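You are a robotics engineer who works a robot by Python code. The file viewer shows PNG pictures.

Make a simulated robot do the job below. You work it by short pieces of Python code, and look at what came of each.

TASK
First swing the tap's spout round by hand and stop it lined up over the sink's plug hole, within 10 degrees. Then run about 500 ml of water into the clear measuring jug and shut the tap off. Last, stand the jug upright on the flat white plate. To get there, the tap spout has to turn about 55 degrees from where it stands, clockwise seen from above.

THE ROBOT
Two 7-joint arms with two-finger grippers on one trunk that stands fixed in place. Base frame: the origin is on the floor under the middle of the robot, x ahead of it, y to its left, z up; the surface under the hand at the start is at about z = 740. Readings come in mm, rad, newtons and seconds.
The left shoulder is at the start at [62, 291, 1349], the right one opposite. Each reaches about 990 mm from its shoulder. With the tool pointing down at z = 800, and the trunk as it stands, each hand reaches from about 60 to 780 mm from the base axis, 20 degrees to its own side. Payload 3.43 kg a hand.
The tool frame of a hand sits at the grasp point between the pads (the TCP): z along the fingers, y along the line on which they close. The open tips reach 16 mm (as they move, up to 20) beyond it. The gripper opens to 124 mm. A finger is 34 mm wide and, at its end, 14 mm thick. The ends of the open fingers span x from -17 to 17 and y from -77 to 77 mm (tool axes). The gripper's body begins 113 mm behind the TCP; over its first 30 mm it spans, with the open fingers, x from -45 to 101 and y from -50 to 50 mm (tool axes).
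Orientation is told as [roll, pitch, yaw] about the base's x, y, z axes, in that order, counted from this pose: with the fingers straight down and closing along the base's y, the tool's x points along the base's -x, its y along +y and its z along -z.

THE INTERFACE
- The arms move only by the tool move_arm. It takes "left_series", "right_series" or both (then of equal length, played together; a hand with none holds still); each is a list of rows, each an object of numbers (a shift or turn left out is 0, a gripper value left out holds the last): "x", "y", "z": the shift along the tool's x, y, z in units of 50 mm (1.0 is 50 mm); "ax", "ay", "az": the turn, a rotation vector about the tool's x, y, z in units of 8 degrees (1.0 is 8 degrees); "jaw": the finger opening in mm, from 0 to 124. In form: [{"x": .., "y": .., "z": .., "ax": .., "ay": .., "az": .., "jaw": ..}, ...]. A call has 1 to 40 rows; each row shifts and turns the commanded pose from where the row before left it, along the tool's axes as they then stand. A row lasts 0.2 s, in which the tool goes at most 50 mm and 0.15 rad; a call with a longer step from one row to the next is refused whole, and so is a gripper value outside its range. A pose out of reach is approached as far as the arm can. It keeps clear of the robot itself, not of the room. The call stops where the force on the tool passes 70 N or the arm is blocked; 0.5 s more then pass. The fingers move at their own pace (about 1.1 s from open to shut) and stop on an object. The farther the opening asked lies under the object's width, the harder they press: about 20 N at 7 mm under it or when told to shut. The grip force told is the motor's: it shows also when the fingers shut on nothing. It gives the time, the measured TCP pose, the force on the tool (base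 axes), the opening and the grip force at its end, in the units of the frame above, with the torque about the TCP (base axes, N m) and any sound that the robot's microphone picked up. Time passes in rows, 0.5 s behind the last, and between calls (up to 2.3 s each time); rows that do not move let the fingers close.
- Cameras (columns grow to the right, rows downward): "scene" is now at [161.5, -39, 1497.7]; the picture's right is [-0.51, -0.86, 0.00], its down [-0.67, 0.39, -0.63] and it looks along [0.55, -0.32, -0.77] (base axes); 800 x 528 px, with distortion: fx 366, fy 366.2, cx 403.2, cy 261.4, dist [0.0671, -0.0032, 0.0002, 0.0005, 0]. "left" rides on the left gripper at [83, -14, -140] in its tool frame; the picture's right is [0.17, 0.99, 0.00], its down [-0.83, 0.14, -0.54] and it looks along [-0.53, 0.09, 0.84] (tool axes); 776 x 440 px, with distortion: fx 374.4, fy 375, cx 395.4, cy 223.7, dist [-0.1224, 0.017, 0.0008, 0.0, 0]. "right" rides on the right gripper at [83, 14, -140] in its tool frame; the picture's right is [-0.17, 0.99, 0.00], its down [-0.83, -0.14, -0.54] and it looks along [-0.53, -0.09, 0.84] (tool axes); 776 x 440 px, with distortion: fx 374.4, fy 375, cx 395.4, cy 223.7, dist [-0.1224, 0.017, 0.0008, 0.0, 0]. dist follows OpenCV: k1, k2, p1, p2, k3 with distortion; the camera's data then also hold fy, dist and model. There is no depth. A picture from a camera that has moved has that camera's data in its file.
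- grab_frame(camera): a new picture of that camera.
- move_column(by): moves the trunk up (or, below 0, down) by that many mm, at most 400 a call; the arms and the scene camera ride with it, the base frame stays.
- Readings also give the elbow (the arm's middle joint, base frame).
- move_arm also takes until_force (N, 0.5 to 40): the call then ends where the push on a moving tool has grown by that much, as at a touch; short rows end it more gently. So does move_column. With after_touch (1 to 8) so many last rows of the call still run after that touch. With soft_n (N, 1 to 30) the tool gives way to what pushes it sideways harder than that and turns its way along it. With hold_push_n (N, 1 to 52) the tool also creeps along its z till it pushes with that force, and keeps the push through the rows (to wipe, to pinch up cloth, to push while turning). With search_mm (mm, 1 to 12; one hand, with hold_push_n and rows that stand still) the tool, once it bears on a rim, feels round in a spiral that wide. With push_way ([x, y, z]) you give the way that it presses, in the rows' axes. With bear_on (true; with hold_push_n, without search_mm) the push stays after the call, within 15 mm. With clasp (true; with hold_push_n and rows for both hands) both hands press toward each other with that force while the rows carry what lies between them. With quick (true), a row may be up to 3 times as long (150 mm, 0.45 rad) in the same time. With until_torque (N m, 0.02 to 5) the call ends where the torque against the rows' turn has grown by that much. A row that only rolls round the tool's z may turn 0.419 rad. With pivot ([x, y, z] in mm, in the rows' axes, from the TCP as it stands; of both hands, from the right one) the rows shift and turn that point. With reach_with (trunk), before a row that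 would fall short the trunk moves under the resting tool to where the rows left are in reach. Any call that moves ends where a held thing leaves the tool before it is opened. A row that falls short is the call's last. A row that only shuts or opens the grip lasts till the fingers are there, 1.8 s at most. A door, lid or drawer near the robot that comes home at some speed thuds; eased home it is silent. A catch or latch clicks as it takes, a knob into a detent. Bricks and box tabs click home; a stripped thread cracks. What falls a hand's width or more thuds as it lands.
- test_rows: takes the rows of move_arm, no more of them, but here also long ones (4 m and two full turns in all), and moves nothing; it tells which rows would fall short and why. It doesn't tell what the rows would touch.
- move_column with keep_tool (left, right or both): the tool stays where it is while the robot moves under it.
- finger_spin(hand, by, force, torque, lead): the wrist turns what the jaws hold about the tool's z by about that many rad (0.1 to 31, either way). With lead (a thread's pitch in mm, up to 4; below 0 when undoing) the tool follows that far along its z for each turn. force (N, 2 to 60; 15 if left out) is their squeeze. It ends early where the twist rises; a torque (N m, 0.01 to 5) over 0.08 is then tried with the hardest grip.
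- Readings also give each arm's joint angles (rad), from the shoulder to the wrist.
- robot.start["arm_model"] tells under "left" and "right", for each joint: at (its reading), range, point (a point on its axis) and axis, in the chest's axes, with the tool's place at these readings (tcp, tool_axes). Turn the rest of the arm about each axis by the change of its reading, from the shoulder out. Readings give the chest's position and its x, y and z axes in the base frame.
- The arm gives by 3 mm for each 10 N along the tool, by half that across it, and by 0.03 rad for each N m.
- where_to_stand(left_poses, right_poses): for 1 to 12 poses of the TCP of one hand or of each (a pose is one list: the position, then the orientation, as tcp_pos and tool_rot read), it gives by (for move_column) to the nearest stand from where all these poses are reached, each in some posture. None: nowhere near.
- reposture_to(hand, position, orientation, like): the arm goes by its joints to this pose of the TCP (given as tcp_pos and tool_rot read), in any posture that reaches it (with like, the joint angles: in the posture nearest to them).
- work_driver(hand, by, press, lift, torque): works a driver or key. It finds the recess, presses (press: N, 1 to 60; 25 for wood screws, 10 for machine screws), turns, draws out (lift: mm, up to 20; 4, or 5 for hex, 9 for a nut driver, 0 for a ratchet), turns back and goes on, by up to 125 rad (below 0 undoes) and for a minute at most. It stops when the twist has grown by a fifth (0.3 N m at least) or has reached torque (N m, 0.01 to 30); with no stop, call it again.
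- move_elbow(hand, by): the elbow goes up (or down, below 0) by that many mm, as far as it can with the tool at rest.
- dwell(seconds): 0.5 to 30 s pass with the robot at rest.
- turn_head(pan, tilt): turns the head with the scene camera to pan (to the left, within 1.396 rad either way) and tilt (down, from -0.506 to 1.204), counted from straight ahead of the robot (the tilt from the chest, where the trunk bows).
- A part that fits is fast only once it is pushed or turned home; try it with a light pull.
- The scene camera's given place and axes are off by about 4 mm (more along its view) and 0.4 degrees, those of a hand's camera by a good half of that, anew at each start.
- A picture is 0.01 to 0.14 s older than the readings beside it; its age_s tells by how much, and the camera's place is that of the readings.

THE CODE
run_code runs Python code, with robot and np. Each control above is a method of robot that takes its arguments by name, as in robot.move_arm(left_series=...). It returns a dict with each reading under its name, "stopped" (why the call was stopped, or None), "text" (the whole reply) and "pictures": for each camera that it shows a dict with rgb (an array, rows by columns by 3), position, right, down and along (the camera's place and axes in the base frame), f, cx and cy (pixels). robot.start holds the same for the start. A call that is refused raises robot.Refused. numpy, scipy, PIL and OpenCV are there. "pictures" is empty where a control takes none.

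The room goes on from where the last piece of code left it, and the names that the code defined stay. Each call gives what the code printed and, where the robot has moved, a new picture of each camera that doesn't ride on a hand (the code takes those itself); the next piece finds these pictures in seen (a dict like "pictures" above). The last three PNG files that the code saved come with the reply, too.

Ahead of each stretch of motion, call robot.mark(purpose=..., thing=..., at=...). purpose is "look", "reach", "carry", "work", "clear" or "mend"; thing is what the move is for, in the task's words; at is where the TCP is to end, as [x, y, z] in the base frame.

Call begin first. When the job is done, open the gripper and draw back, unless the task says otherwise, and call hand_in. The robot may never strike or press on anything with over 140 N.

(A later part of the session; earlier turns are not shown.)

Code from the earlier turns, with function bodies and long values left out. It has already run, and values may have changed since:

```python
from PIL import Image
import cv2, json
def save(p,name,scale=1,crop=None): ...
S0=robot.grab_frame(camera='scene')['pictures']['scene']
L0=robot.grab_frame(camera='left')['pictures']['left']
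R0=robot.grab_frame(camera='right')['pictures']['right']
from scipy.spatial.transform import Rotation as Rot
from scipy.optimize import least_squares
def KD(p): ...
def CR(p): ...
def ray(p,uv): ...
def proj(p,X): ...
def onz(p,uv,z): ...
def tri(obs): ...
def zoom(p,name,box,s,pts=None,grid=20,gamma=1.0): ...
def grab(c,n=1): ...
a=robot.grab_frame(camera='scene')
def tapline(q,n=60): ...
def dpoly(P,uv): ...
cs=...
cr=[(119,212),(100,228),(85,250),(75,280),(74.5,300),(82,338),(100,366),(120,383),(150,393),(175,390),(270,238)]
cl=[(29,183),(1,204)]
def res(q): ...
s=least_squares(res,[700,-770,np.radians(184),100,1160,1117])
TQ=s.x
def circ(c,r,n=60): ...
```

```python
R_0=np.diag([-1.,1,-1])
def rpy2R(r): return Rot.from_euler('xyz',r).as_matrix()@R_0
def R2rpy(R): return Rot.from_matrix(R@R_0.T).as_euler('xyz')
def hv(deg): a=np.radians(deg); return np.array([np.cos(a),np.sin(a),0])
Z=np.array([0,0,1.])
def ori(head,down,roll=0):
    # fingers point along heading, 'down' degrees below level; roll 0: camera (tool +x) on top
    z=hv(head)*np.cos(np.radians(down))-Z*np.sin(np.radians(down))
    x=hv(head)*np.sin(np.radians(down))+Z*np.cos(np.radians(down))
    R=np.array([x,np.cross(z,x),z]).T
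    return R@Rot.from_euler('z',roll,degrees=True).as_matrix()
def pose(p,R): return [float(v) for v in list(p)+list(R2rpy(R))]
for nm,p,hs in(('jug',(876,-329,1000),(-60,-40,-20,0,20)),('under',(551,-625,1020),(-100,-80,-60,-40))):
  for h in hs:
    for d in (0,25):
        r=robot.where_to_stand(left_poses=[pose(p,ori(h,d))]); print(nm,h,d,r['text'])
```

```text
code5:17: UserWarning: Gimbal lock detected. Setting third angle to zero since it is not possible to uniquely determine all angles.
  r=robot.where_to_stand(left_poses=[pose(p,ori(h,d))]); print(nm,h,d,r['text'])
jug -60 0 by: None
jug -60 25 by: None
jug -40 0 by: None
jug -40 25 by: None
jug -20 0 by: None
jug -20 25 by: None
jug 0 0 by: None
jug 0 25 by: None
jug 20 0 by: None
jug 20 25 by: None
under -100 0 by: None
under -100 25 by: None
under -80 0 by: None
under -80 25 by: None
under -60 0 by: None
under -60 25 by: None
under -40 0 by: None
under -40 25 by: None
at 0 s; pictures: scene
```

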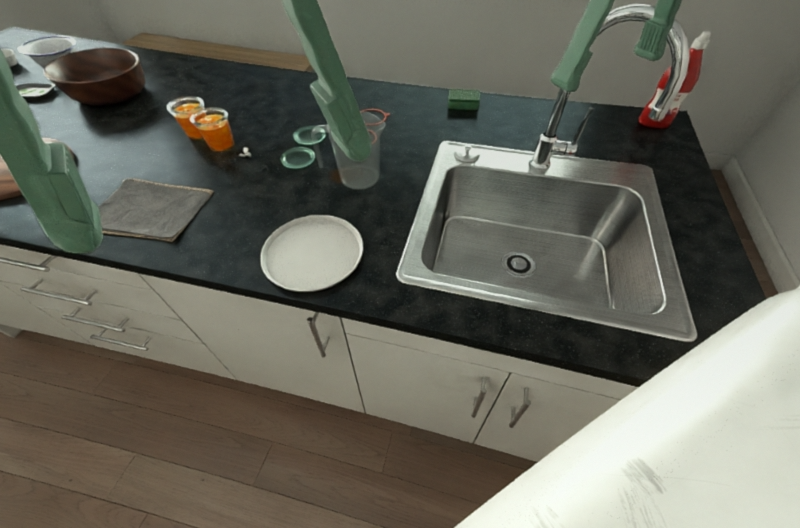

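```python
import warnings; warnings.filterwarnings('ignore')
AM=robot.start['arm_model']
def fk(hand,q,ch=None,full=False):
    m=AM[hand]; ch=ch or CH
    R=np.eye(3);t=np.zeros(3);pts=[];axs=[]
    for i in range(7):
        a=np.array(m['axis'][i]);a/=np.linalg.norm(a);p=np.array(m['point'][i])
        pts.append(R@p+t);axs.append(R@a)
        Ri=cv2.Rodrigues(a*(q[i]-m['at'][i]))[0]
        t=R@(p-Ri@p)+t;R=R@Ri
    cp,cR=ch
    P=cR@(R@np.array(m['tcp'])+t)+cp; Rt=cR@R@np.array(m['tool_axes']).T
    if full: return P,Rt,[cR@p+cp for p in pts],[cR@a for a in axs]
    return P,Rt
def chest(r): return np.array(r['chest position']),np.array(r['chest axes']).T
CH=chest(robot.start)
for h in ('left','right'):
    P,Rt,pts,axs=fk(h,robot.start[h+'_joint angles'],full=True);print(P,R2rpy(Rt),np.array(pts))
import time
t=time.time()
for nm,p,hs,ds in(('jug',(876,-329,1020),(-20,0,20,40),(10,30,50,70)),('sink',(548,-622,860),(-75,-45,-20),(40,55,70,89)),('plate',(690,-127,1030),(0,20,40),(30,50,70)),('lever',(642,-810,1045),(-60,-44,-20),(0,20,45))):
  for h in hs:
    print(nm,h,[(d,robot.where_to_stand(right_poses=[pose(p,ori(h,d+.01))])['by']) for d in ds])
print(time.time()-t)
```

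```text
[ 352.812  -41.657 1385.287] [-0.003 -0.003  0.001] [[  63.209  215.904 1348.786]
 [  63.194  290.904 1348.786]
 [ 128.014  286.466 1444.185]
 [ 278.646  244.21  1665.788]
 [ 286.33   -32.288 1675.597]
 [ 352.052  -41.032 1630.304]
 [ 352.224  -41.16  1575.313]]
[ 445.004 -487.762 1305.77 ] [0.    0.002 0.001] [[  63.295 -216.196 1348.786]
 [  63.31  -291.096 1348.786]
 [  82.1   -369.404 1431.433]
 [ 156.678 -543.324 1625.785]
 [ 413.392 -441.339 1607.887]
 [ 445.463 -487.747 1550.725]
 [ 445.361 -487.751 1495.773]]
jug -20 [(10, -100.0), (30, -100.0), (50, -300.0), (70, -200.0)]
jug 0 [(10, -100.0), (30, -100.0), (50, -200.0), (70, -200.0)]
jug 20 [(10, -200.0), (30, -200.0), (50, -300.0), (70, -300.0)]
jug 40 [(10, -300.0), (30, -300.0), (50, -300.0), (70, None)]
sink -75 [(40, 0.0), (55, 0.0), (70, 0.0), (89, -100.0)]
sink -45 [(40, 0.0), (55, 0.0), (70, 0.0), (89, -100.0)]
sink -20 [(40, 0.0), (55, 0.0), (70, 0.0), (89, -100.0)]
plate 0 [(30, 0.0), (50, 0.0), (70, 0.0)]
plate 20 [(30, 0.0), (50, 0.0), (70, 0.0)]
plate 40 [(30, 0.0), (50, 0.0), (70, 0.0)]
lever -60 [(0, -100.0), (20, -100.0), (45, -100.0)]
lever -44 [(0, -100.0), (20, 0.0), (45, -100.0)]
lever -20 [(0, -100.0), (20, -100.0), (45, -200.0)]
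3.767666816711426
at 0 s; pictures: scene
```

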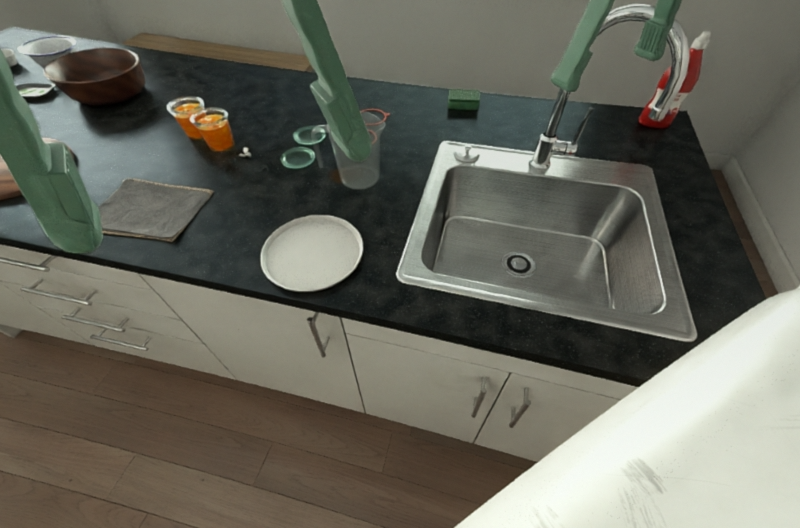

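```python
def topview(p,z,name,c=(650,-480),half=450,s=1.2,head=-44):
    n=int(2*half*s); u=(np.arange(n)/s-half)
    U,V=np.meshgrid(u,u)
    f=hv(head); r=hv(head-90)
    X=np.array([c[0],c[1],z])+U[...,None]*r-V[...,None]*f
    Xc=(X.reshape(-1,3)-p['position'])@CR(p)
    xn=Xc[:,:2]/Xc[:,2:]; r2=(xn**2).sum(1); K,D=KD(p)
    k=1+D[0]*r2+D[1]*r2**2
    xd=xn[:,0]*k+2*D[2]*xn[:,0]*xn[:,1]+D[3]*(r2+2*xn[:,0]**2); yd=xn[:,1]*k+D[2]*(r2+2*xn[:,1]**2)+2*D[3]*xn[:,0]*xn[:,1]
    mx=(xd*K[0,0]+K[0,2]);my=(yd*K[1,1]+K[1,2]); bad=(Xc[:,2]<=0)|(r2>4); mx[bad]=-10
    im=cv2.remap(p['rgb'],mx.reshape(n,n).astype(np.float32),my.reshape(n,n).astype(np.float32),cv2.INTER_CUBIC)
    for a in range(-half//50*50,half,50):
        i=int((a+half)*s); cv2.putText(im,str(a),(i-12,12),0,.4,(255,255,0),1); cv2.putText(im,str(-a),(2,i+4),0,.4,(255,255,0),1)
        for b in range(-half//50*50,half,50): cv2.circle(im,(i,int((b+half)*s)),1,(255,255,0),-1)
    Image.fromarray(im).save(name)
S0=grab('scene',6);R0=grab('right',6);L0=grab('left',6)
topview(S0,905,'a.png',c=(692,-761),half=600,s=1)
topview(R0,905,'b.png',c=(692,-761),half=600,s=1)
zoom(R0,'c.png',(290,70,390,150),10)
```

```text
at 0 s; pictures: a.png, b.png, c.png
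```

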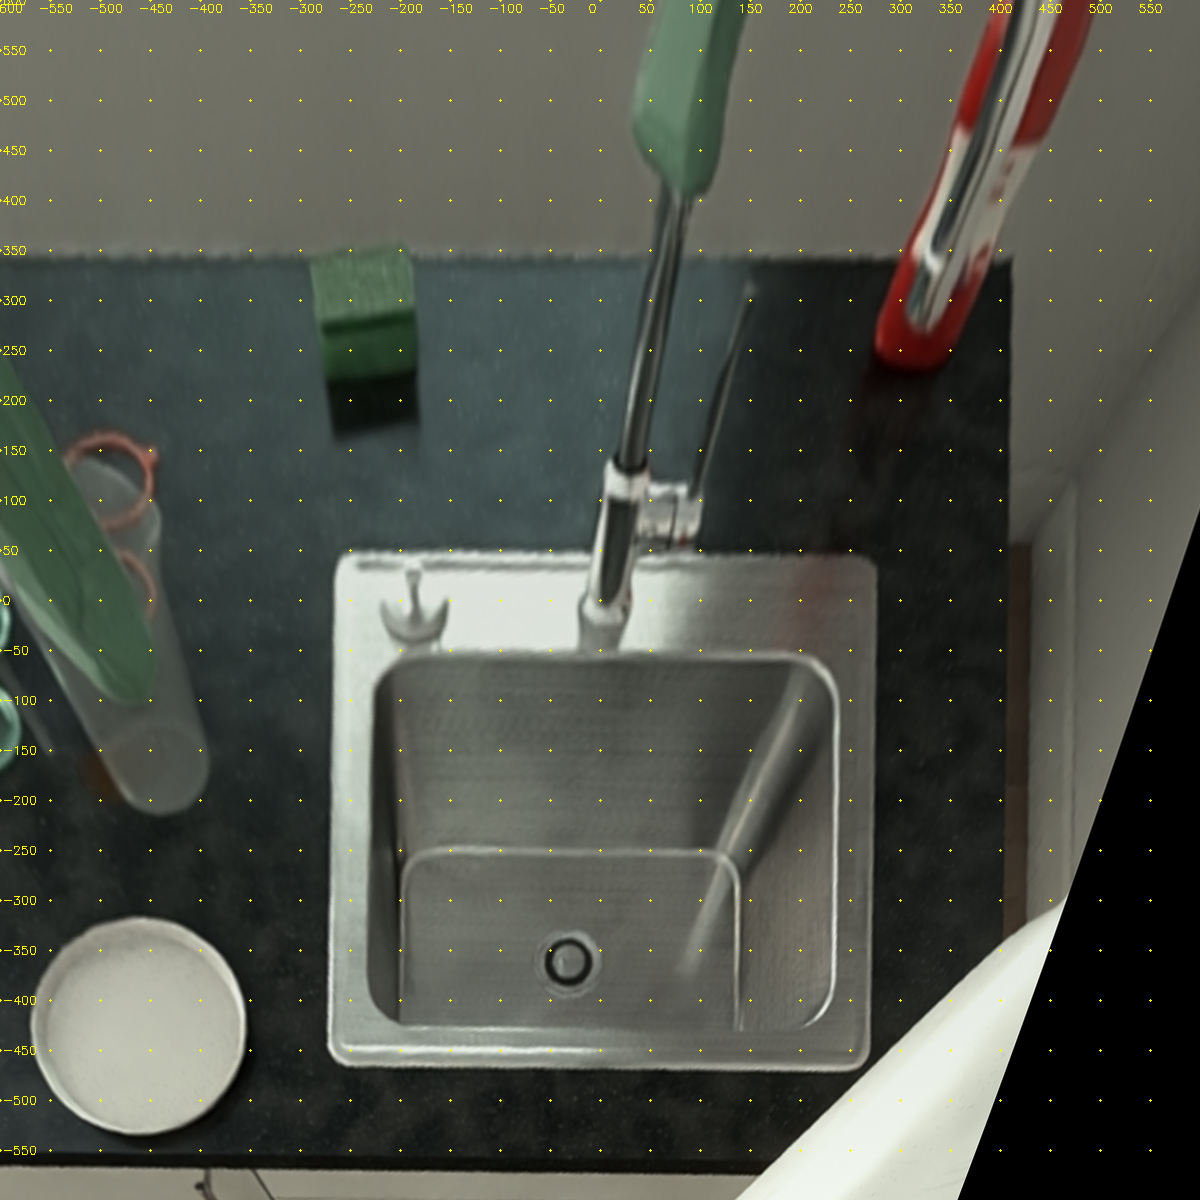

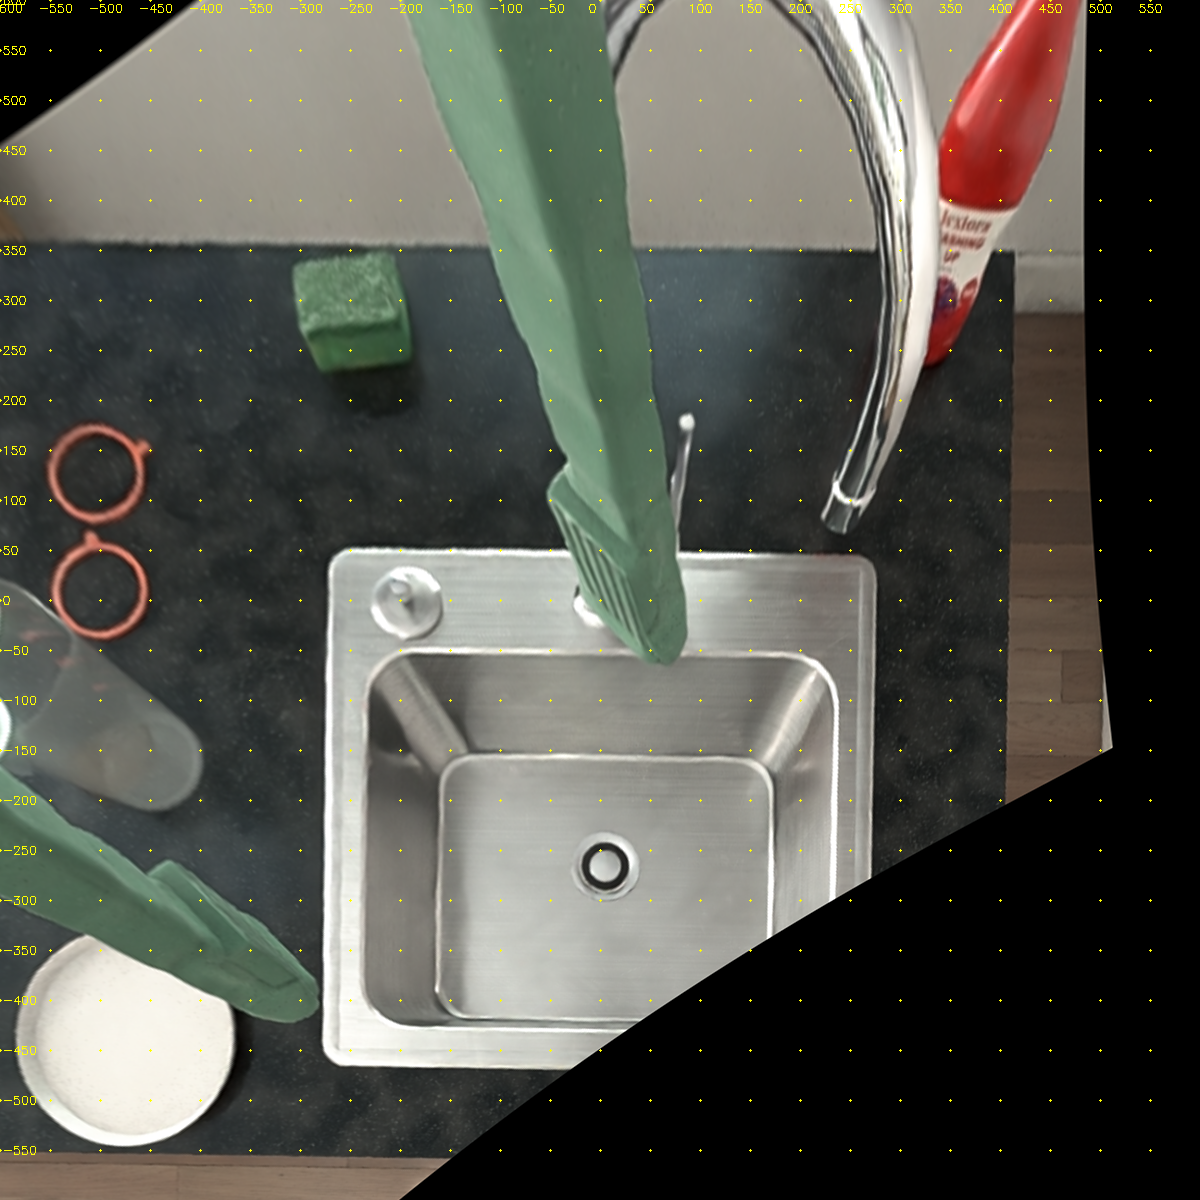

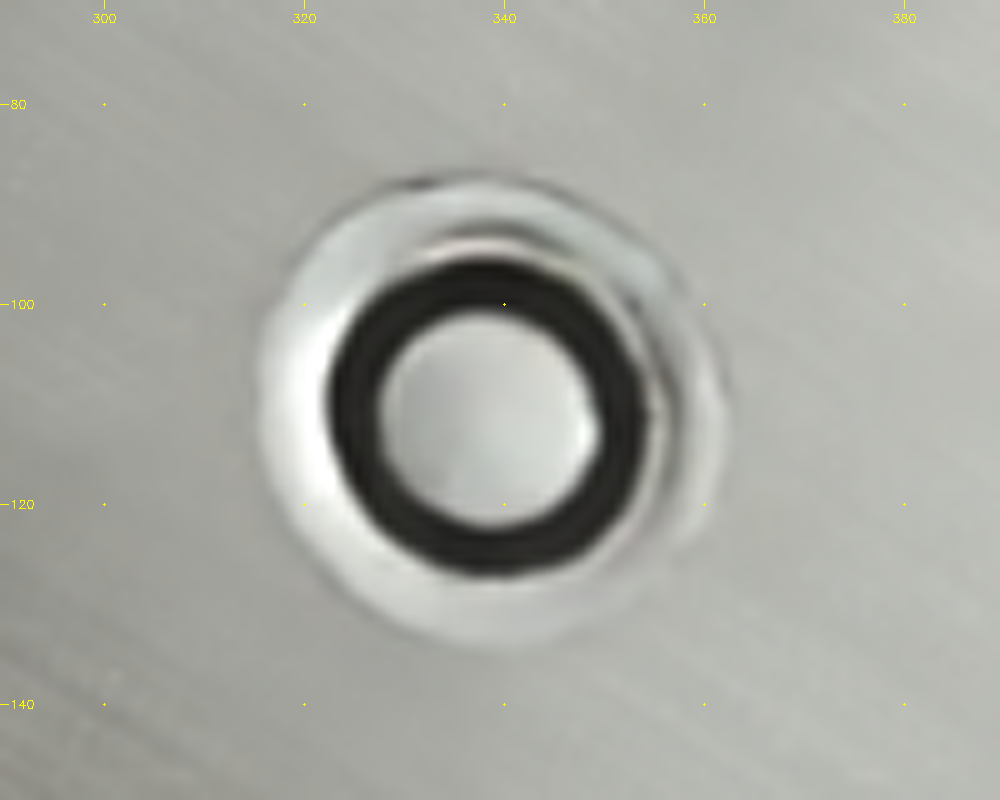

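```python
from scipy.spatial import ConvexHull
def hullpoly(U):
    h=ConvexHull(U); return U[np.r_[h.vertices,h.vertices[0]]]
def sdist(P,uv): return -cv2.pointPolygonTest((P*1.0).astype(np.float32).reshape(-1,1,2),(float(uv[0]),float(uv[1])),False)*dpoly(P,np.array(uv,float))
rimR=[(510,331),(520,327),(532,324),(542,323),(502,359),(511,367),(550,365),(560,359),(568,350),(570,338)]
outR=[(488,290),(491,281),(500,273),(510,269),(519,268),(528,270),(535,276),(490,305),(494,325),(542,287),(553,307)]
outS=[(342,183),(350,187.5),(358,189),(367,187.5),(375,183),(379,176),(329,135),(334,155),(339,175),(379.5,150),(379,165)]
def resj(q):
    x,y,r0,r1,H,ox,oy=q; r=[]
    B=circ((x,y,902),r0,90);T=circ((x,y,902+H),r1,90)
    r+=[sdist(proj(R0,T),uv) for uv in rimR]
    r+=[sdist(hullpoly(proj(R0,np.r_[B,T])),uv) for uv in outR]
    r+=[sdist(hullpoly(proj(S0,np.r_[B,T])+[ox,oy]),uv) for uv in outS]
    return r+[ox*.2,oy*.2]
s=least_squares(resj,[876,-329,44,53,150,0,0]);print(s.x,np.round(s.fun,1))
TAP=np.array([692,-761,0.]);HN=-44.5
def uv2(u,v,z=0): return TAP+hv(HN-90)*u+hv(HN)*v+Z*z
def touv(P): d=np.array(P)-TAP; return np.stack([d@hv(HN-90),d@hv(HN),d@Z],-1)
def onv(p,uv,v=0):
    o,d=ray(p,uv); t=(v-(o-TAP)@hv(HN))/(d@hv(HN)); return o+d*t
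for nm,uv in (('lever tip',(591,108)),('lever base',(574.5,143)),('barrel end',(575.5,147.5)),('seam',(565.5,147)),('body top',(548,137))): print(nm,touv(onv(S0,uv)))
for h in (10,15,20):
  for d in (30,35,40):
    ps=[pose((880,-329,1012),ori(h,d)),pose((870,-335,1050),ori(h,d)),pose((551,-624,847),ori(-44,d)),pose((690,-127,1020),ori(20,d)),pose((642,-810,1045),ori(-40,20)),pose(TAP+hv(190)*194+Z*1170,ori(-10,15)),pose(TAP+hv(136)*194+Z*1170,ori(-64,15))]
    print(h,d,robot.where_to_stand(right_poses=ps)['text'],[robot.where_to_stand(right_poses=[p])['by'] for p in ps])
```

```text
[ 889.354 -327.054   49.249   60.443  146.993    2.957    1.022] [ 2.1  0.6 -0.3 -0.7 -1.4 -0.3  0.9  0.9  0.6 -0.6 -0.1  0.1 -0.1 -0.1  0.1  0.  -0.4  0.2 -0.3  0.1 -0.6  0.4 -0.1  0.1 -0.1 -0.2  0.2 -0.5 -0.
  0.4  0.2  0.   0.6  0.2]
lever tip [  72.176   -0.    1058.989]
lever base [ 69.061  -0.    970.527]
barrel end [ 75.519  -0.    958.949]
seam [ 52.761  -0.    957.151]
body top [  4.664  -0.    978.238]
10 30 by: -100.0 [-100.0, -100.0, 0.0, 0.0, 0.0, 0.0, 0.0]
10 35 by: -100.0 [-200.0, -100.0, 0.0, 0.0, 0.0, 0.0, 0.0]
10 40 by: -200.0 [-200.0, -200.0, 0.0, 0.0, 0.0, 0.0, 0.0]
15 30 by: -100.0 [-200.0, -100.0, 0.0, 0.0, 0.0, 0.0, 0.0]
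15 35 by: -200.0 [-200.0, -100.0, 0.0, 0.0, 0.0, 0.0, 0.0]
15 40 by: -200.0 [-300.0, -200.0, 0.0, 0.0, 0.0, 0.0, 0.0]
20 30 by: -200.0 [-200.0, -200.0, 0.0, 0.0, 0.0, 0.0, 0.0]
20 35 by: -200.0 [-200.0, -200.0, 0.0, 0.0, 0.0, 0.0, 0.0]
20 40 by: -200.0 [-300.0, -200.0, 0.0, 0.0, 0.0, 0.0, 0.0]
at 0 s; pictures: scene
```

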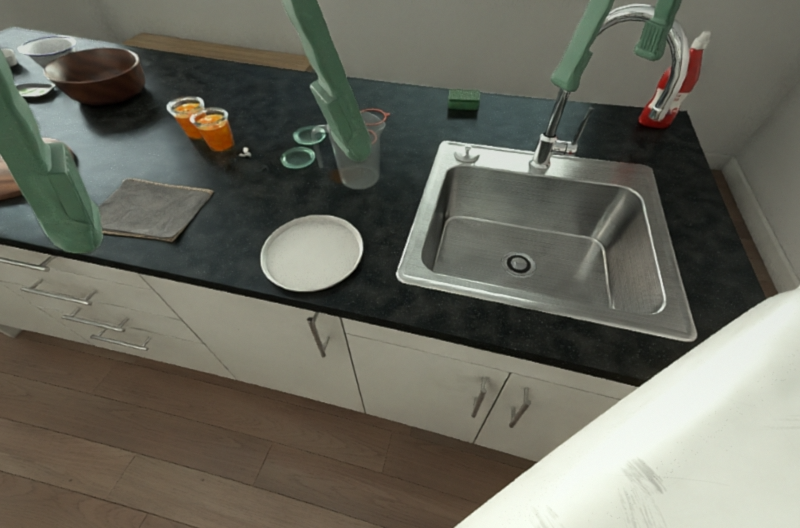

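```python
from scipy.interpolate import PchipInterpolator
LAST=robot.start
def cur(h='right'): return np.array(LAST[h+'_tcp_pos'],float),rpy2R(LAST[h+'_tool_rot'])
def rows_from(poses,h='right',start=None):
    p,R=start or cur(h); rows=[]
    for e in poses:
        P,Q=e[0],e[1]
        d=R.T@(np.array(P)-p)/50; a=np.degrees(Rot.from_matrix(R.T@Q).as_rotvec())/8
        r=dict(x=float(d[0]),y=float(d[1]),z=float(d[2]),ax=float(a[0]),ay=float(a[1]),az=float(a[2]))
        if len(e)>2 and e[2] is not None: r['jaw']=float(e[2])
        rows.append(r);p,R=np.array(P),Q
    return rows
def timeit(f,v=40,w=0.13,ramp=3,n=None):
    ss=np.linspace(0,1,400); E=[f(s) for s in ss]
    c=[0]
    for a,b in zip(E[:-1],E[1:]):
        c.append(c[-1]+max(np.linalg.norm(b[0]-a[0])/v,Rot.from_matrix(a[1].T@b[1]).magnitude()/w,1e-9))
    T=c[-1]
    def prof(n): return np.array([min(1,(i+1)/(ramp+1),(n-i)/(ramp+1)) for i in range(n)])
    if n is None:
        n=1
        while prof(n).sum()<T: n+=1
    pr=np.cumsum(prof(n));pr*=T/pr[-1]
    return [f(np.interp(t,c,ss)) for t in pr]
def spline(W,h='right',fix=True):
    # W: rows of x,y,z,head,down,roll
    W=np.array(W,float); d=np.diff(W,axis=0)
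    t=np.r_[0,np.cumsum(np.sqrt((d[:,:3]**2).sum(1)+9*(d[:,3:]**2).sum(1))**.75)];t/=t[-1]
    I=PchipInterpolator(t,W)
    e=Rot.from_matrix(cur(h)[1]@ori(*W[0,3:]).T).as_rotvec() if fix else np.zeros(3)
    def f(s):
        w=I(s); return w[:3],Rot.from_rotvec(e*(1-s)).as_matrix()@ori(*w[3:])
    return f
def show(r,hs=('right',)):
    print('t',r.get('clock'),'stopped',r['stopped'])
    for h in hs:
        print(h,r[h+'_tcp_pos'],r[h+'_tool_rot'],'F',r[h+'_ft_force'],'T',r[h+'_ft_torque'],'w',r[h+'_width'],r[h+'_finger_force'],'q',r[h+'_joint angles'],'elbow',r[h+'_elbow'])
    for k in r:
        if k not in robot.start: print(k,r[k])
def go(poses,left=None,**kw):
    global LAST,CH
    a={}
    if poses is not None: a['right_series']=rows_from(poses)
    if left is not None: a['left_series']=rows_from(left,'left')
    LAST=robot.move_arm(**a,**kw); CH=chest(LAST); show(LAST,[h for h in('right','left') if h+'_series' in a]); return LAST
G0=TAP+hv(190.4)*195+Z*1160
pre=G0-ori(10,20)[:,2]*100
P1=timeit(spline([list(cur()[0])+[0,90,180],[420,-680,1250,5,50,70],list(pre)+[10,20,0]]),w=.14)
print(len(P1),robot.test_rows(right_series=rows_from(P1))['text'])
for tgt in ([380,280,1350,30,90,180],[350,300,1385,45,90,180],[400,250,1350,0,90,180]):
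    PL=timeit(spline([list(cur('left')[0])+[0,90,180],tgt],'left'),n=len(P1))
    print(tgt,robot.test_rows(left_series=rows_from(PL,'left'))['text'])
def swing(s,a0=190.4,a1=135.7):
    a=a0+(a1-a0)*s; return TAP+hv(a)*195+Z*1160,ori(a-180,20)
PP=P1[1::2]+[P1[-1]]+[swing(s) for s in np.linspace(0,1,8)]+[(swing(1)[0]-swing(1)[1][:,2]*50,swing(1)[1])]
print(robot.test_rows(right_series=rows_from(PP)))
```

```text
28 every row is in reach
[380, 280, 1350, 30, 90, 180] left hand would fall short: row 19, 20, 21, 22, 23, 24, 25, 26 (row 19: joint 1, 5 at its end (1 is at the shoulder); short by 14.0 mm and 0.017 rad; another posture of the arm reaches the last pose; with reach_with the robot looks for a place from which the rows are in reach)
[350, 300, 1385, 45, 90, 180] left hand would fall short: row 13, 15, 16, 17, 18, 19, 20, 21, 22, 23, 24, 25, 26, 28 (row 13: joint 1, 5 at its end (1 is at the shoulder); short by 8.0 mm and 0.017 rad; another posture of the arm reaches the last pose; with reach_with the robot looks for a place from which the rows are in reach)
[400, 250, 1350, 0, 90, 180] left hand would fall short: row 12, 14, 16, 18, 20, 22, 24, 26 (row 12: joint 1, 7 at its end (1 is at the shoulder); short by 12.0 mm and 0.0 rad; another posture of the arm reaches the last pose; with reach_with the robot looks for a place from which the rows are in reach)
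{'stopped': None, 'text': "right hand would fall short: row 23 (row 23: the arm can't take that pose from this posture; short by 15.0 mm and 0.07 rad; another posture of the arm reaches the last pose; with reach_with the robot looks for a place from which the rows are in reach)", 'right hand would fall short': "row 23 (row 23: the arm can't take that pose from this posture; short by 15.0 mm and 0.07 rad; another posture of the arm reaches the last pose; with reach_with the robot looks for a place from which the rows are in reach)", 'pictures': {}}
at 0 s; pictures: scene
```

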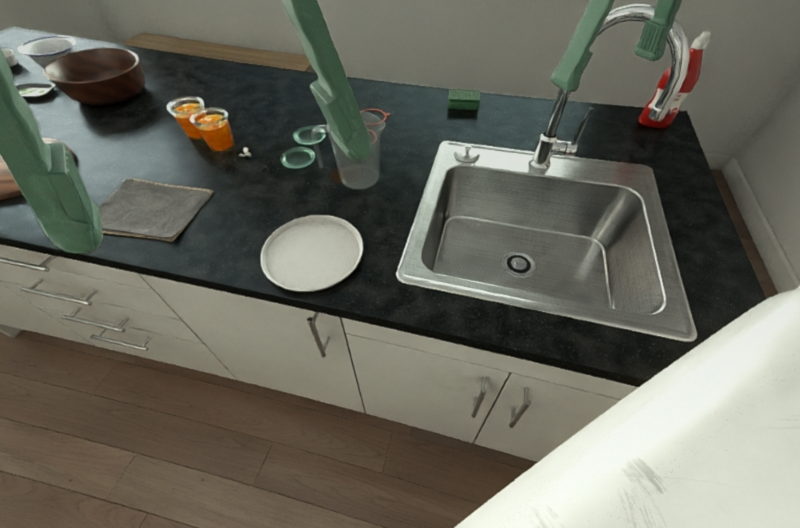

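```python
LIM={h:np.array(AM[h]['range']) for h in AM}
def jac(h,q,ch=None):
    P,R,pts,axs=fk(h,q,ch,True)
    J=np.array([np.r_[np.cross(a,P-p)/300,a] for a,p in zip(axs,pts)]).T
    return P,R,J,pts
def ik(h,P,R,q0,ch=None,it=60,cent=0.0):
    q=np.array(q0,float);lo,hi=LIM[h].T
    for i in range(it):
        p,r,J,pts=jac(h,q,ch)
        e=np.r_[(P-p)/300,cv2.Rodrigues(R@r.T)[0][:,0]]
        if np.linalg.norm(e)<5e-4 and (cent==0 or i>3): break
        w=np.ones(7)
        for k in range(3):
            Jw=J*w; Ji=Jw.T@np.linalg.inv(Jw@Jw.T+1e-3*np.eye(6)); dq=Ji@e
            if cent and i<3: dq+=(np.diag(w)-Ji@Jw)@(-cent*((q-(lo+hi)/2)/((hi-lo)/2))**5)
            bad=((q+dq<lo)&(q<=lo+1e-6))|((q+dq>hi)&(q>=hi-1e-6))
            if not bad.any(): break
            w[bad]=0
        m=np.abs(dq).max(); q=np.clip(q+dq*min(1,.4/m),lo,hi)
    return q,np.linalg.norm(e),pts
rng=np.random.default_rng(0)
def sols(h,P,R,ch=None,n=120,pr=True):
    out=[]
    for i in range(n):
        q,e,pts=ik(h,np.array(P,float),R,rng.uniform(*LIM[h].T),ch,40)
        if e<2e-3 and all(np.abs(q-o[0]).max()>.4 for o in out): out.append((q,pts[3]))
    out.sort(key=lambda o:(o[0][5]>0,o[1][2]))
    if pr:
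        for q,el in out: print('   ',np.round(q,2),np.round(el))
    return out
for nm,(P,R) in (('start20',swing(0)),('end20',swing(1)),('start50',(TAP+hv(190.4)*167+Z*1229,ori(10,50))),('end50',(TAP+hv(136)*167+Z*1229,ori(-44,50)))):
    print(nm);sols('right',P,R)
```

```text
start20
    [ 0.42  0.98  1.07  1.21 -1.46 -0.03 -2.54] [  84. -627. 1159.]
    [ 2.97  2.01 -2.12  1.36 -0.95  0.37 -2.25] [   3. -651. 1223.]
    [-0.4   1.17  1.06  1.39 -0.76  0.45 -2.14] [ -13. -657. 1251.]
    [ 2.55  1.94 -2.04  1.42 -0.6   0.5  -2.04] [ -21. -661. 1275.]
    [-0.98  1.25  1.24  1.45 -0.3   0.56 -1.86] [ -26. -666. 1320.]
    [ 1.91  1.87 -1.79  1.46 -0.11  0.57 -1.75] [ -22. -668. 1347.]
    [ 1.25  1.86 -1.48  1.45  0.33  0.55 -1.48] [   7. -669. 1402.]
    [ 0.7   1.88 -1.23  1.41  0.68  0.48 -1.27] [  47. -667. 1436.]
    [-0.35  2.06 -0.99  1.22  1.41  0.03 -0.84] [ 183. -643. 1453.]
    [ 2.88  1.1   2.16  1.25  1.35  0.1  -0.87] [ 168. -647. 1457.]
    [ 0.06  1.97 -1.01  1.32  1.11  0.28 -1.  ] [ 120. -657. 1459.]
end20
    [ 0.72  0.31  0.08  2.19  1.47 -1.14  2.18] [ 210. -412. 1013.]
    [ 0.98 -0.25  0.63  2.22  0.91 -1.    1.9 ] [ 292. -214. 1048.]
    [ 0.62  0.81  0.25  2.19 -1.47 -1.52 -0.96] [ 152. -576. 1104.]
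    [ 0.45  1.    0.16  2.22 -0.85 -1.48 -1.28] [ 106. -617. 1146.]
    [ 0.32  1.16 -0.    2.24 -0.06 -1.47 -1.74] [  84. -645. 1195.]
    [ 0.37  1.25 -0.19  2.23  0.34 -1.47 -1.99] [  91. -654. 1220.]
    [ 0.67  1.34 -0.66  2.22  0.86 -1.48 -2.29] [ 117. -661. 1252.]
    [ 1.01  1.36 -1.09  2.21  1.13 -1.49 -2.44] [ 138. -662. 1270.]
    [ 1.63  1.34 -1.82  2.19  1.47 -1.53 -2.6 ] [ 172. -659. 1303.]
    [ 2.26 -0.4   2.23  2.24 -0.14 -0.91  1.27] [ 418. -164. 1434.]
    [-0.49  2.16  0.48  2.19 -1.47 -1.14  0.53] [ 255. -604. 1469.]
    [-0.39  2.55  0.05  2.21 -1.11 -1.05  0.71] [ 311. -506. 1552.]
start50
    [ 1.95  1.49 -1.01  1.07 -1.47  0.13 -2.15] [ 120. -673. 1365.]
    [-1.15  1.65  2.08  1.07 -1.46  0.13 -2.14] [ 119. -673. 1366.]
    [-0.79  1.64  1.66  1.09 -1.42  0.18 -2.12] [ 115. -673. 1373.]
    [ 2.65  1.51 -1.82  1.1  -1.39  0.21 -2.11] [ 111. -673. 1378.]
    [-0.36  1.64  1.17  1.11 -1.38  0.23 -2.1 ] [ 110. -673. 1380.]
    [ 0.45  1.74  0.12  1.19 -1.15  0.42 -1.96] [  92. -670. 1417.]
    [ 0.48  1.98 -0.38  1.32 -0.59  0.66 -1.6 ] [  82. -648. 1494.]
    [-0.38  2.45 -1.21  1.13  1.33  0.28 -0.38] [ 267. -559. 1539.]
    [ 2.88  0.71  2.04  1.19  1.16  0.41 -0.48] [ 242. -565. 1555.]
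    [ 0.26  2.2  -0.67  1.36  0.1   0.72 -1.16] [ 116. -613. 1555.]
    [ 0.03  2.33 -0.87  1.31  0.65  0.64 -0.81] [ 172. -586. 1572.]
end50
    [ 2.24 -0.26  1.47  1.88  1.2  -0.23  0.7 ] [ 428. -225. 1455.]
    [-0.24  1.97  0.8   1.85 -1.42 -0.34 -0.27] [ 182. -637. 1472.]
    [ 2.95  1.15 -2.42  1.85 -1.38 -0.32 -0.26] [ 180. -634. 1483.]
    [ 2.77 -0.12  2.17  1.93  0.5  -0.03  0.45] [ 344. -272. 1614.]
    [ 0.07  2.5  -0.08  1.92 -0.71 -0.07 -0.03] [ 191. -525. 1629.]
at 0 s; pictures: none, as the robot has not moved
```

```python
SH0=np.array([63.3,-291,1348.8])
def byof(W,d):
    R=ori(-10,d); return robot.where_to_stand(right_poses=[pose(W+R[:,2]*245,R)])['by']
res_={}
for lev,zs in ((0,(1250,1100,950,850)),(-100,(1200,1050,900,780)),(-200,(1100,950,800,680)),(-300,(950,800,680,580))):
    pts=[]
    for z in zs:
        lo,hi=350,1100
        for i in range(9):
            m=(lo+hi)/2
            d=np.degrees(np.arctan2(1349+lev-z,m-100))+25
            b=byof(np.array([m,-400,z]),min(d,88))
            if b is not None and b>=lev: lo=m
            else: hi=m
        pts.append((lo,-400,z))
    res_[lev]=np.array(pts);print(lev,pts)
Rr=np.linalg.norm(res_[0]-SH0,axis=1);print(Rr)
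for lev in (-100,-200,-300):
    s=least_squares(lambda c:np.linalg.norm(res_[lev]-[c[0],-291,c[1]],axis=1)-Rr.mean(),[100,1349+lev]);print(lev,s.x,s.fun)
```

```text
0 [(644.43359375, -400, 1250), (597.55859375, -400, 1100), (497.94921875, -400, 950), (377.83203125, -400, 850)]
-100 [(673.73046875, -400, 1200), (642.96875, -400, 1050), (565.33203125, -400, 900), (449.609375, -400, 780)]
-200 [(689.84375, -400, 1100), (656.15234375, -400, 950), (577.05078125, -400, 800), (458.3984375, -400, 680)]
-300 [(708.88671875, -400, 950), (662.01171875, -400, 800), (588.76953125, -400, 680), (486.23046875, -400, 580)]
[599.465 599.345 599.869 599.677]
-100 [  85.975 1243.784] [-0.211  0.14   0.287 -0.251]
-200 [ 102.025 1149.716] [ 0.314 -0.569  0.271  0.008]
-300 [ 127.313 1047.6  ] [ 0.106 -0.349  0.371 -0.129]
at 0 s; pictures: scene
```

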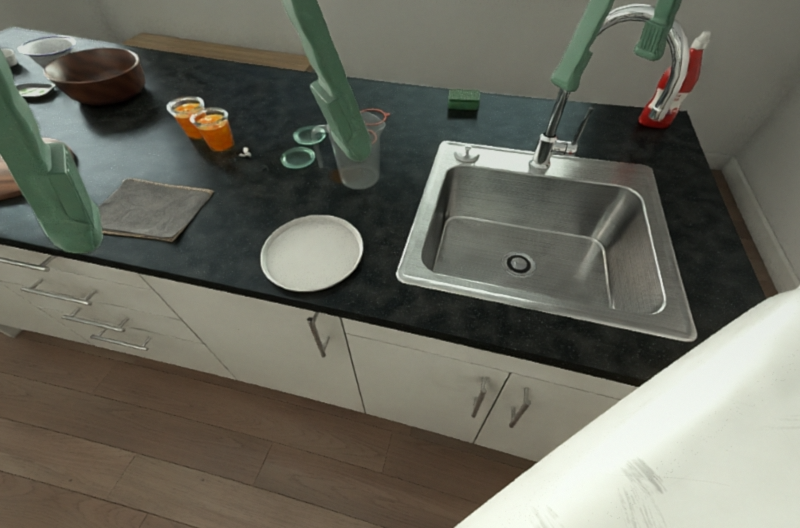

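```python
def sim(poses,h='right',q=None,ch=None,pr=3):
    q=np.array(LAST[h+'_joint angles']) if q is None else q
    for i,e in enumerate(poses):
        q,er,pts=ik(h,np.array(e[0]),e[1],q,ch,cent=.08)
        if pr and (i%pr==0 or i==len(poses)-1 or er>.005): print('  ',i,np.round(q,2),np.round(pts[3]),round(er,3))
    return q
def arcpt(a,phi,TAP=TAP): return TAP+hv(a)*(98+98*np.cos(np.radians(phi)))+Z*(1160+98*np.sin(np.radians(phi)))
for d,roll in ((70,180),(78,180),(70,0),(78,0)):
    g=arcpt(190.4,10);pre=g+hv(190.4)*70+Z*35
    P1=timeit(spline([list(cur()[0])+[0,90,180],list(pre)+[10.4,d,roll]]),w=.14)
    SW=[(arcpt(a,10),ori(a-180,d,roll)) for a in np.linspace(190.4,135.7,10)]
    SW.append((SW[-1][0]+hv(135.7)*50+Z*20,SW[-1][1]))
    PP=P1[::-2][::-1]+SW
    print(d,roll,len(P1),len(PP),robot.test_rows(right_series=rows_from(PP))['text']);sim(P1+SW,pr=5)
for tgt in ([450,250,1250,20,90,180],[400,250,1200,20,90,180],[450,200,1250,10,90,180],[400,300,1200,30,90,180],[480,180,1300,10,90,180]):
    PL=timeit(spline([list(cur('left')[0])+[0,90,180],tgt],'left'))
    print(tgt,len(PL),robot.test_rows(left_series=rows_from(PL,'left'))['text']);sim(PL,'left',pr=20)
```

```text
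70 180 12 17 every row is in reach
   0 [ 0.19  2.4   0.33  1.83 -1.33  0.77  2.16] [ 151. -544. 1627.] 0.0
   5 [ 0.39  2.23 -0.08  1.69 -1.18  0.62  1.76] [  96. -597. 1582.] 0.0
   10 [ 0.39  2.1  -0.36  1.3  -0.97  0.72  1.34] [  94. -629. 1532.] 0.0
   15 [ 0.26  2.02 -0.08  1.52 -1.    0.38  1.87] [ 117. -638. 1509.] 0.0
   20 [-0.01  2.16  0.24  1.73 -1.08  0.18  2.73] [ 180. -606. 1540.] 0.0
   22 [ 0.02  2.19  0.33  1.88 -1.2   0.16  2.98] [ 177. -598. 1554.] 0.0
78 180 12 17 every row is in reach
   0 [ 0.19  2.4   0.33  1.83 -1.33  0.78  2.15] [ 152. -543. 1627.] 0.0
   5 [ 0.3   2.28 -0.06  1.64 -1.19  0.68  1.74] [ 120. -583. 1595.] 0.0
   10 [ 0.17  2.19 -0.29  1.22 -0.99  0.81  1.34] [ 141. -611. 1551.] 0.0
   15 [ 0.04  2.14  0.01  1.39 -1.03  0.55  1.85] [ 165. -616. 1531.] 0.0
   20 [-0.11  2.22  0.28  1.57 -1.12  0.38  2.64] [ 206. -593. 1543.] 0.0
   22 [-0.04  2.22  0.35  1.74 -1.23  0.34  2.88] [ 193. -591. 1554.] 0.0
70 0 27 25 every row is in reach
   0 [ 0.19  2.41  0.34  1.83 -1.33  0.78  2.14] [ 153. -541. 1629.] 0.0
   5 [ 0.29  2.39  0.11  1.82 -1.19  0.74  1.48] [ 126. -551. 1627.] 0.0
   10 [ 0.36  2.35 -0.1   1.76 -1.07  0.69  0.67] [ 105. -567. 1615.] 0.0
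   15 [ 0.4   2.31 -0.29  1.66 -0.93  0.69 -0.14] [  94. -582. 1601.] 0.0
   20 [ 0.38  2.27 -0.46  1.52 -0.76  0.75 -0.92] [  95. -594. 1585.] 0.0
   25 [ 0.32  2.23 -0.58  1.35 -0.56  0.84 -1.53] [ 107. -606. 1568.] 0.0
   30 [ 0.23  2.18 -0.28  1.56 -0.71  0.49 -1.13] [ 129. -612. 1554.] 0.0
   35 [ 0.02  2.27  0.08  1.75 -0.93  0.24 -0.36] [ 185. -584. 1569.] 0.0
   37 [ 0.07  2.3   0.17  1.9  -1.04  0.22 -0.12] [ 177. -574. 1585.] 0.0
78 0 27 25 every row is in reach
   0 [ 0.19  2.41  0.34  1.83 -1.33  0.79  2.14] [ 154. -541. 1629.] 0.0
   5 [ 0.26  2.41  0.11  1.8  -1.19  0.76  1.46] [ 134. -545. 1631.] 0.0
   10 [ 0.3   2.39 -0.09  1.73 -1.08  0.74  0.64] [ 123. -557. 1623.] 0.0
   15 [ 0.29  2.36 -0.26  1.61 -0.95  0.76 -0.16] [ 123. -568. 1611.] 0.0
   20 [ 0.23  2.33 -0.41  1.45 -0.79  0.82 -0.93] [ 134. -578. 1597.] 0.0
   25 [ 0.14  2.3  -0.52  1.29 -0.6   0.92 -1.53] [ 152. -589. 1578.] 0.0
   30 [ 0.05  2.26 -0.21  1.44 -0.76  0.65 -1.14] [ 175. -592. 1564.] 0.0
   35 [-0.07  2.31  0.12  1.6  -0.96  0.44 -0.43] [ 209. -573. 1568.] 0.0
   37 [ 0.01  2.32  0.19  1.77 -1.07  0.4  -0.21] [ 193. -570. 1583.] 0.0
[450, 250, 1250, 20, 90, 180] 12 every row is in reach
   0 [ 2.97 -0.01 -1.62  1.65 -1.38  0.99 -2.97] [ 272.  254. 1671.] 0.0
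   11 [ 2.81  0.63 -1.98  2.07 -1.36  0.64 -2.99] [ 291.  492. 1587.] 0.0
[400, 250, 1200, 20, 90, 180] 12 every row is in reach
   0 [ 2.97 -0.01 -1.62  1.66 -1.38  0.99 -2.96] [ 273.  255. 1671.] 0.0
   11 [ 2.7   0.71 -1.86  2.31 -1.35  0.54 -2.79] [ 302.  519. 1550.] 0.0
[450, 200, 1250, 10, 90, 180] 11 every row is in reach
   0 [ 2.97 -0.01 -1.62  1.65 -1.38  0.99 -2.97] [ 272.  254. 1671.] 0.0
   10 [ 2.95  0.45 -2.18  2.07 -1.05  0.71 -3.  ] [ 276.  433. 1638.] 0.0
[400, 300, 1200, 30, 90, 180] 13 every row is in reach
   0 [ 2.97 -0.01 -1.62  1.66 -1.38  0.99 -2.95] [ 272.  255. 1671.] 0.0
   12 [ 2.73  0.84 -1.91  2.31 -1.42  0.53 -2.76] [ 274.  557. 1534.] 0.0
[480, 180, 1300, 10, 90, 180] 10 left hand would fall short: row 7, 8, 9 (row 7: joint 1, 7 at its end (1 is at the shoulder); short by 29.0 mm and 0.017 rad; the last pose is in reach with the trunk moved by 50.0 mm; with reach_with the robot looks for a place from which the rows are in reach)
   0 [ 2.97 -0.01 -1.62  1.64 -1.39  0.99 -2.98] [ 272.  253. 1671.] 0.0
   6 [ 2.97  0.31 -2.01  1.9  -1.16  0.85 -3.  ] [ 277.  382. 1657.] 0.028
   7 [ 2.97  0.35 -2.07  1.92 -1.13  0.82 -3.  ] [ 277.  396. 1653.] 0.05
   8 [ 2.97  0.37 -2.11  1.93 -1.11  0.79 -3.  ] [ 276.  404. 1650.] 0.066
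   9 [ 2.97  0.38 -2.13  1.93 -1.11  0.78 -3.  ] [ 276.  407. 1649.] 0.074
at 0 s; pictures: scene
```

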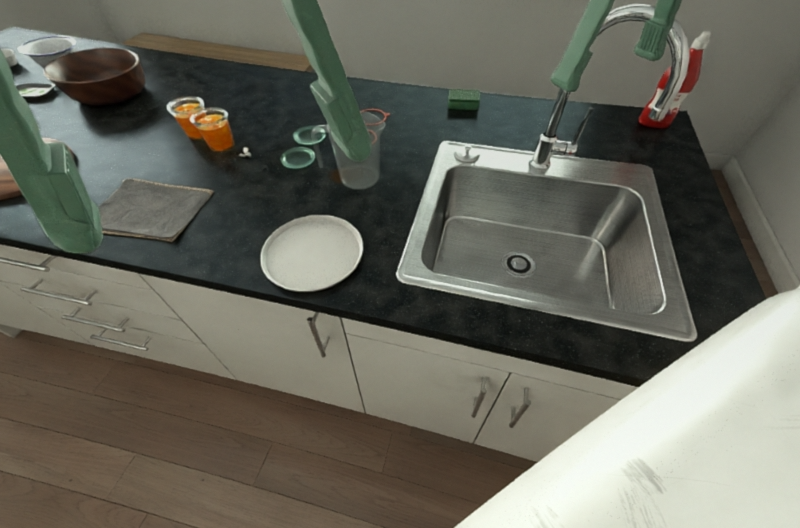

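```python
g=arcpt(190.4,10);pre=g+hv(190.4)*70+Z*35
P1=timeit(spline([list(cur()[0])+[0,90,180],[420,-700,1255,6,80,180],list(pre)+[10.4,75,180]]),v=38)
PL=timeit(spline([list(cur('left')[0])+[0,90,180],[430,230,1250,20,90,180]],'left'),n=len(P1))
P1=[(p,R,124-(124-70)*min(1,(i+1)/6)) for i,(p,R) in enumerate(P1)]
t=robot.test_rows(right_series=rows_from(P1),left_series=rows_from(PL,'left'))['text'];print(len(P1),t)
if t=='every row is in reach':
    robot.mark(purpose='reach',thing="tap's spout",at=[float(v) for v in g])
    go(P1,PL)
    S1=grab('scene',4);R1=grab('right',4);L1=grab('left',4)
    save(S1,'s.png',2);save(R1,'r.png',2);save(L1,'l.png',2)
```

```text
12 every row is in reach
t 3.0 stopped None
right [431.2, -806.9, 1211.8] [0.003, -0.261, 0.185] F [0.0, 0.6, -0.6] T [-0.04, 0.06, -0.01] w 70.8 0.0 q [0.232, 2.136, -0.3, 1.216, -0.991, 0.789, 1.304] elbow [123.2, -620.9, 1537.7]
left [430.1, 230.1, 1248.7] [-0.002, -0.006, 0.349] F [0.6, 0.0, 0.5] T [-0.03, 0.01, 0.0] w 123.8 0.0 q [2.84, 0.6, -1.967, 2.142, -1.295, 0.654, -2.875] elbow [287.7, 483.3, 1593.5]
left joints allow a turn about the tool's z of [0.0, -5.76]
right joints allow a turn about the tool's z of [1.92, -5.76]
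at 3 s; pictures: scene, s.png, r.png, l.png
```

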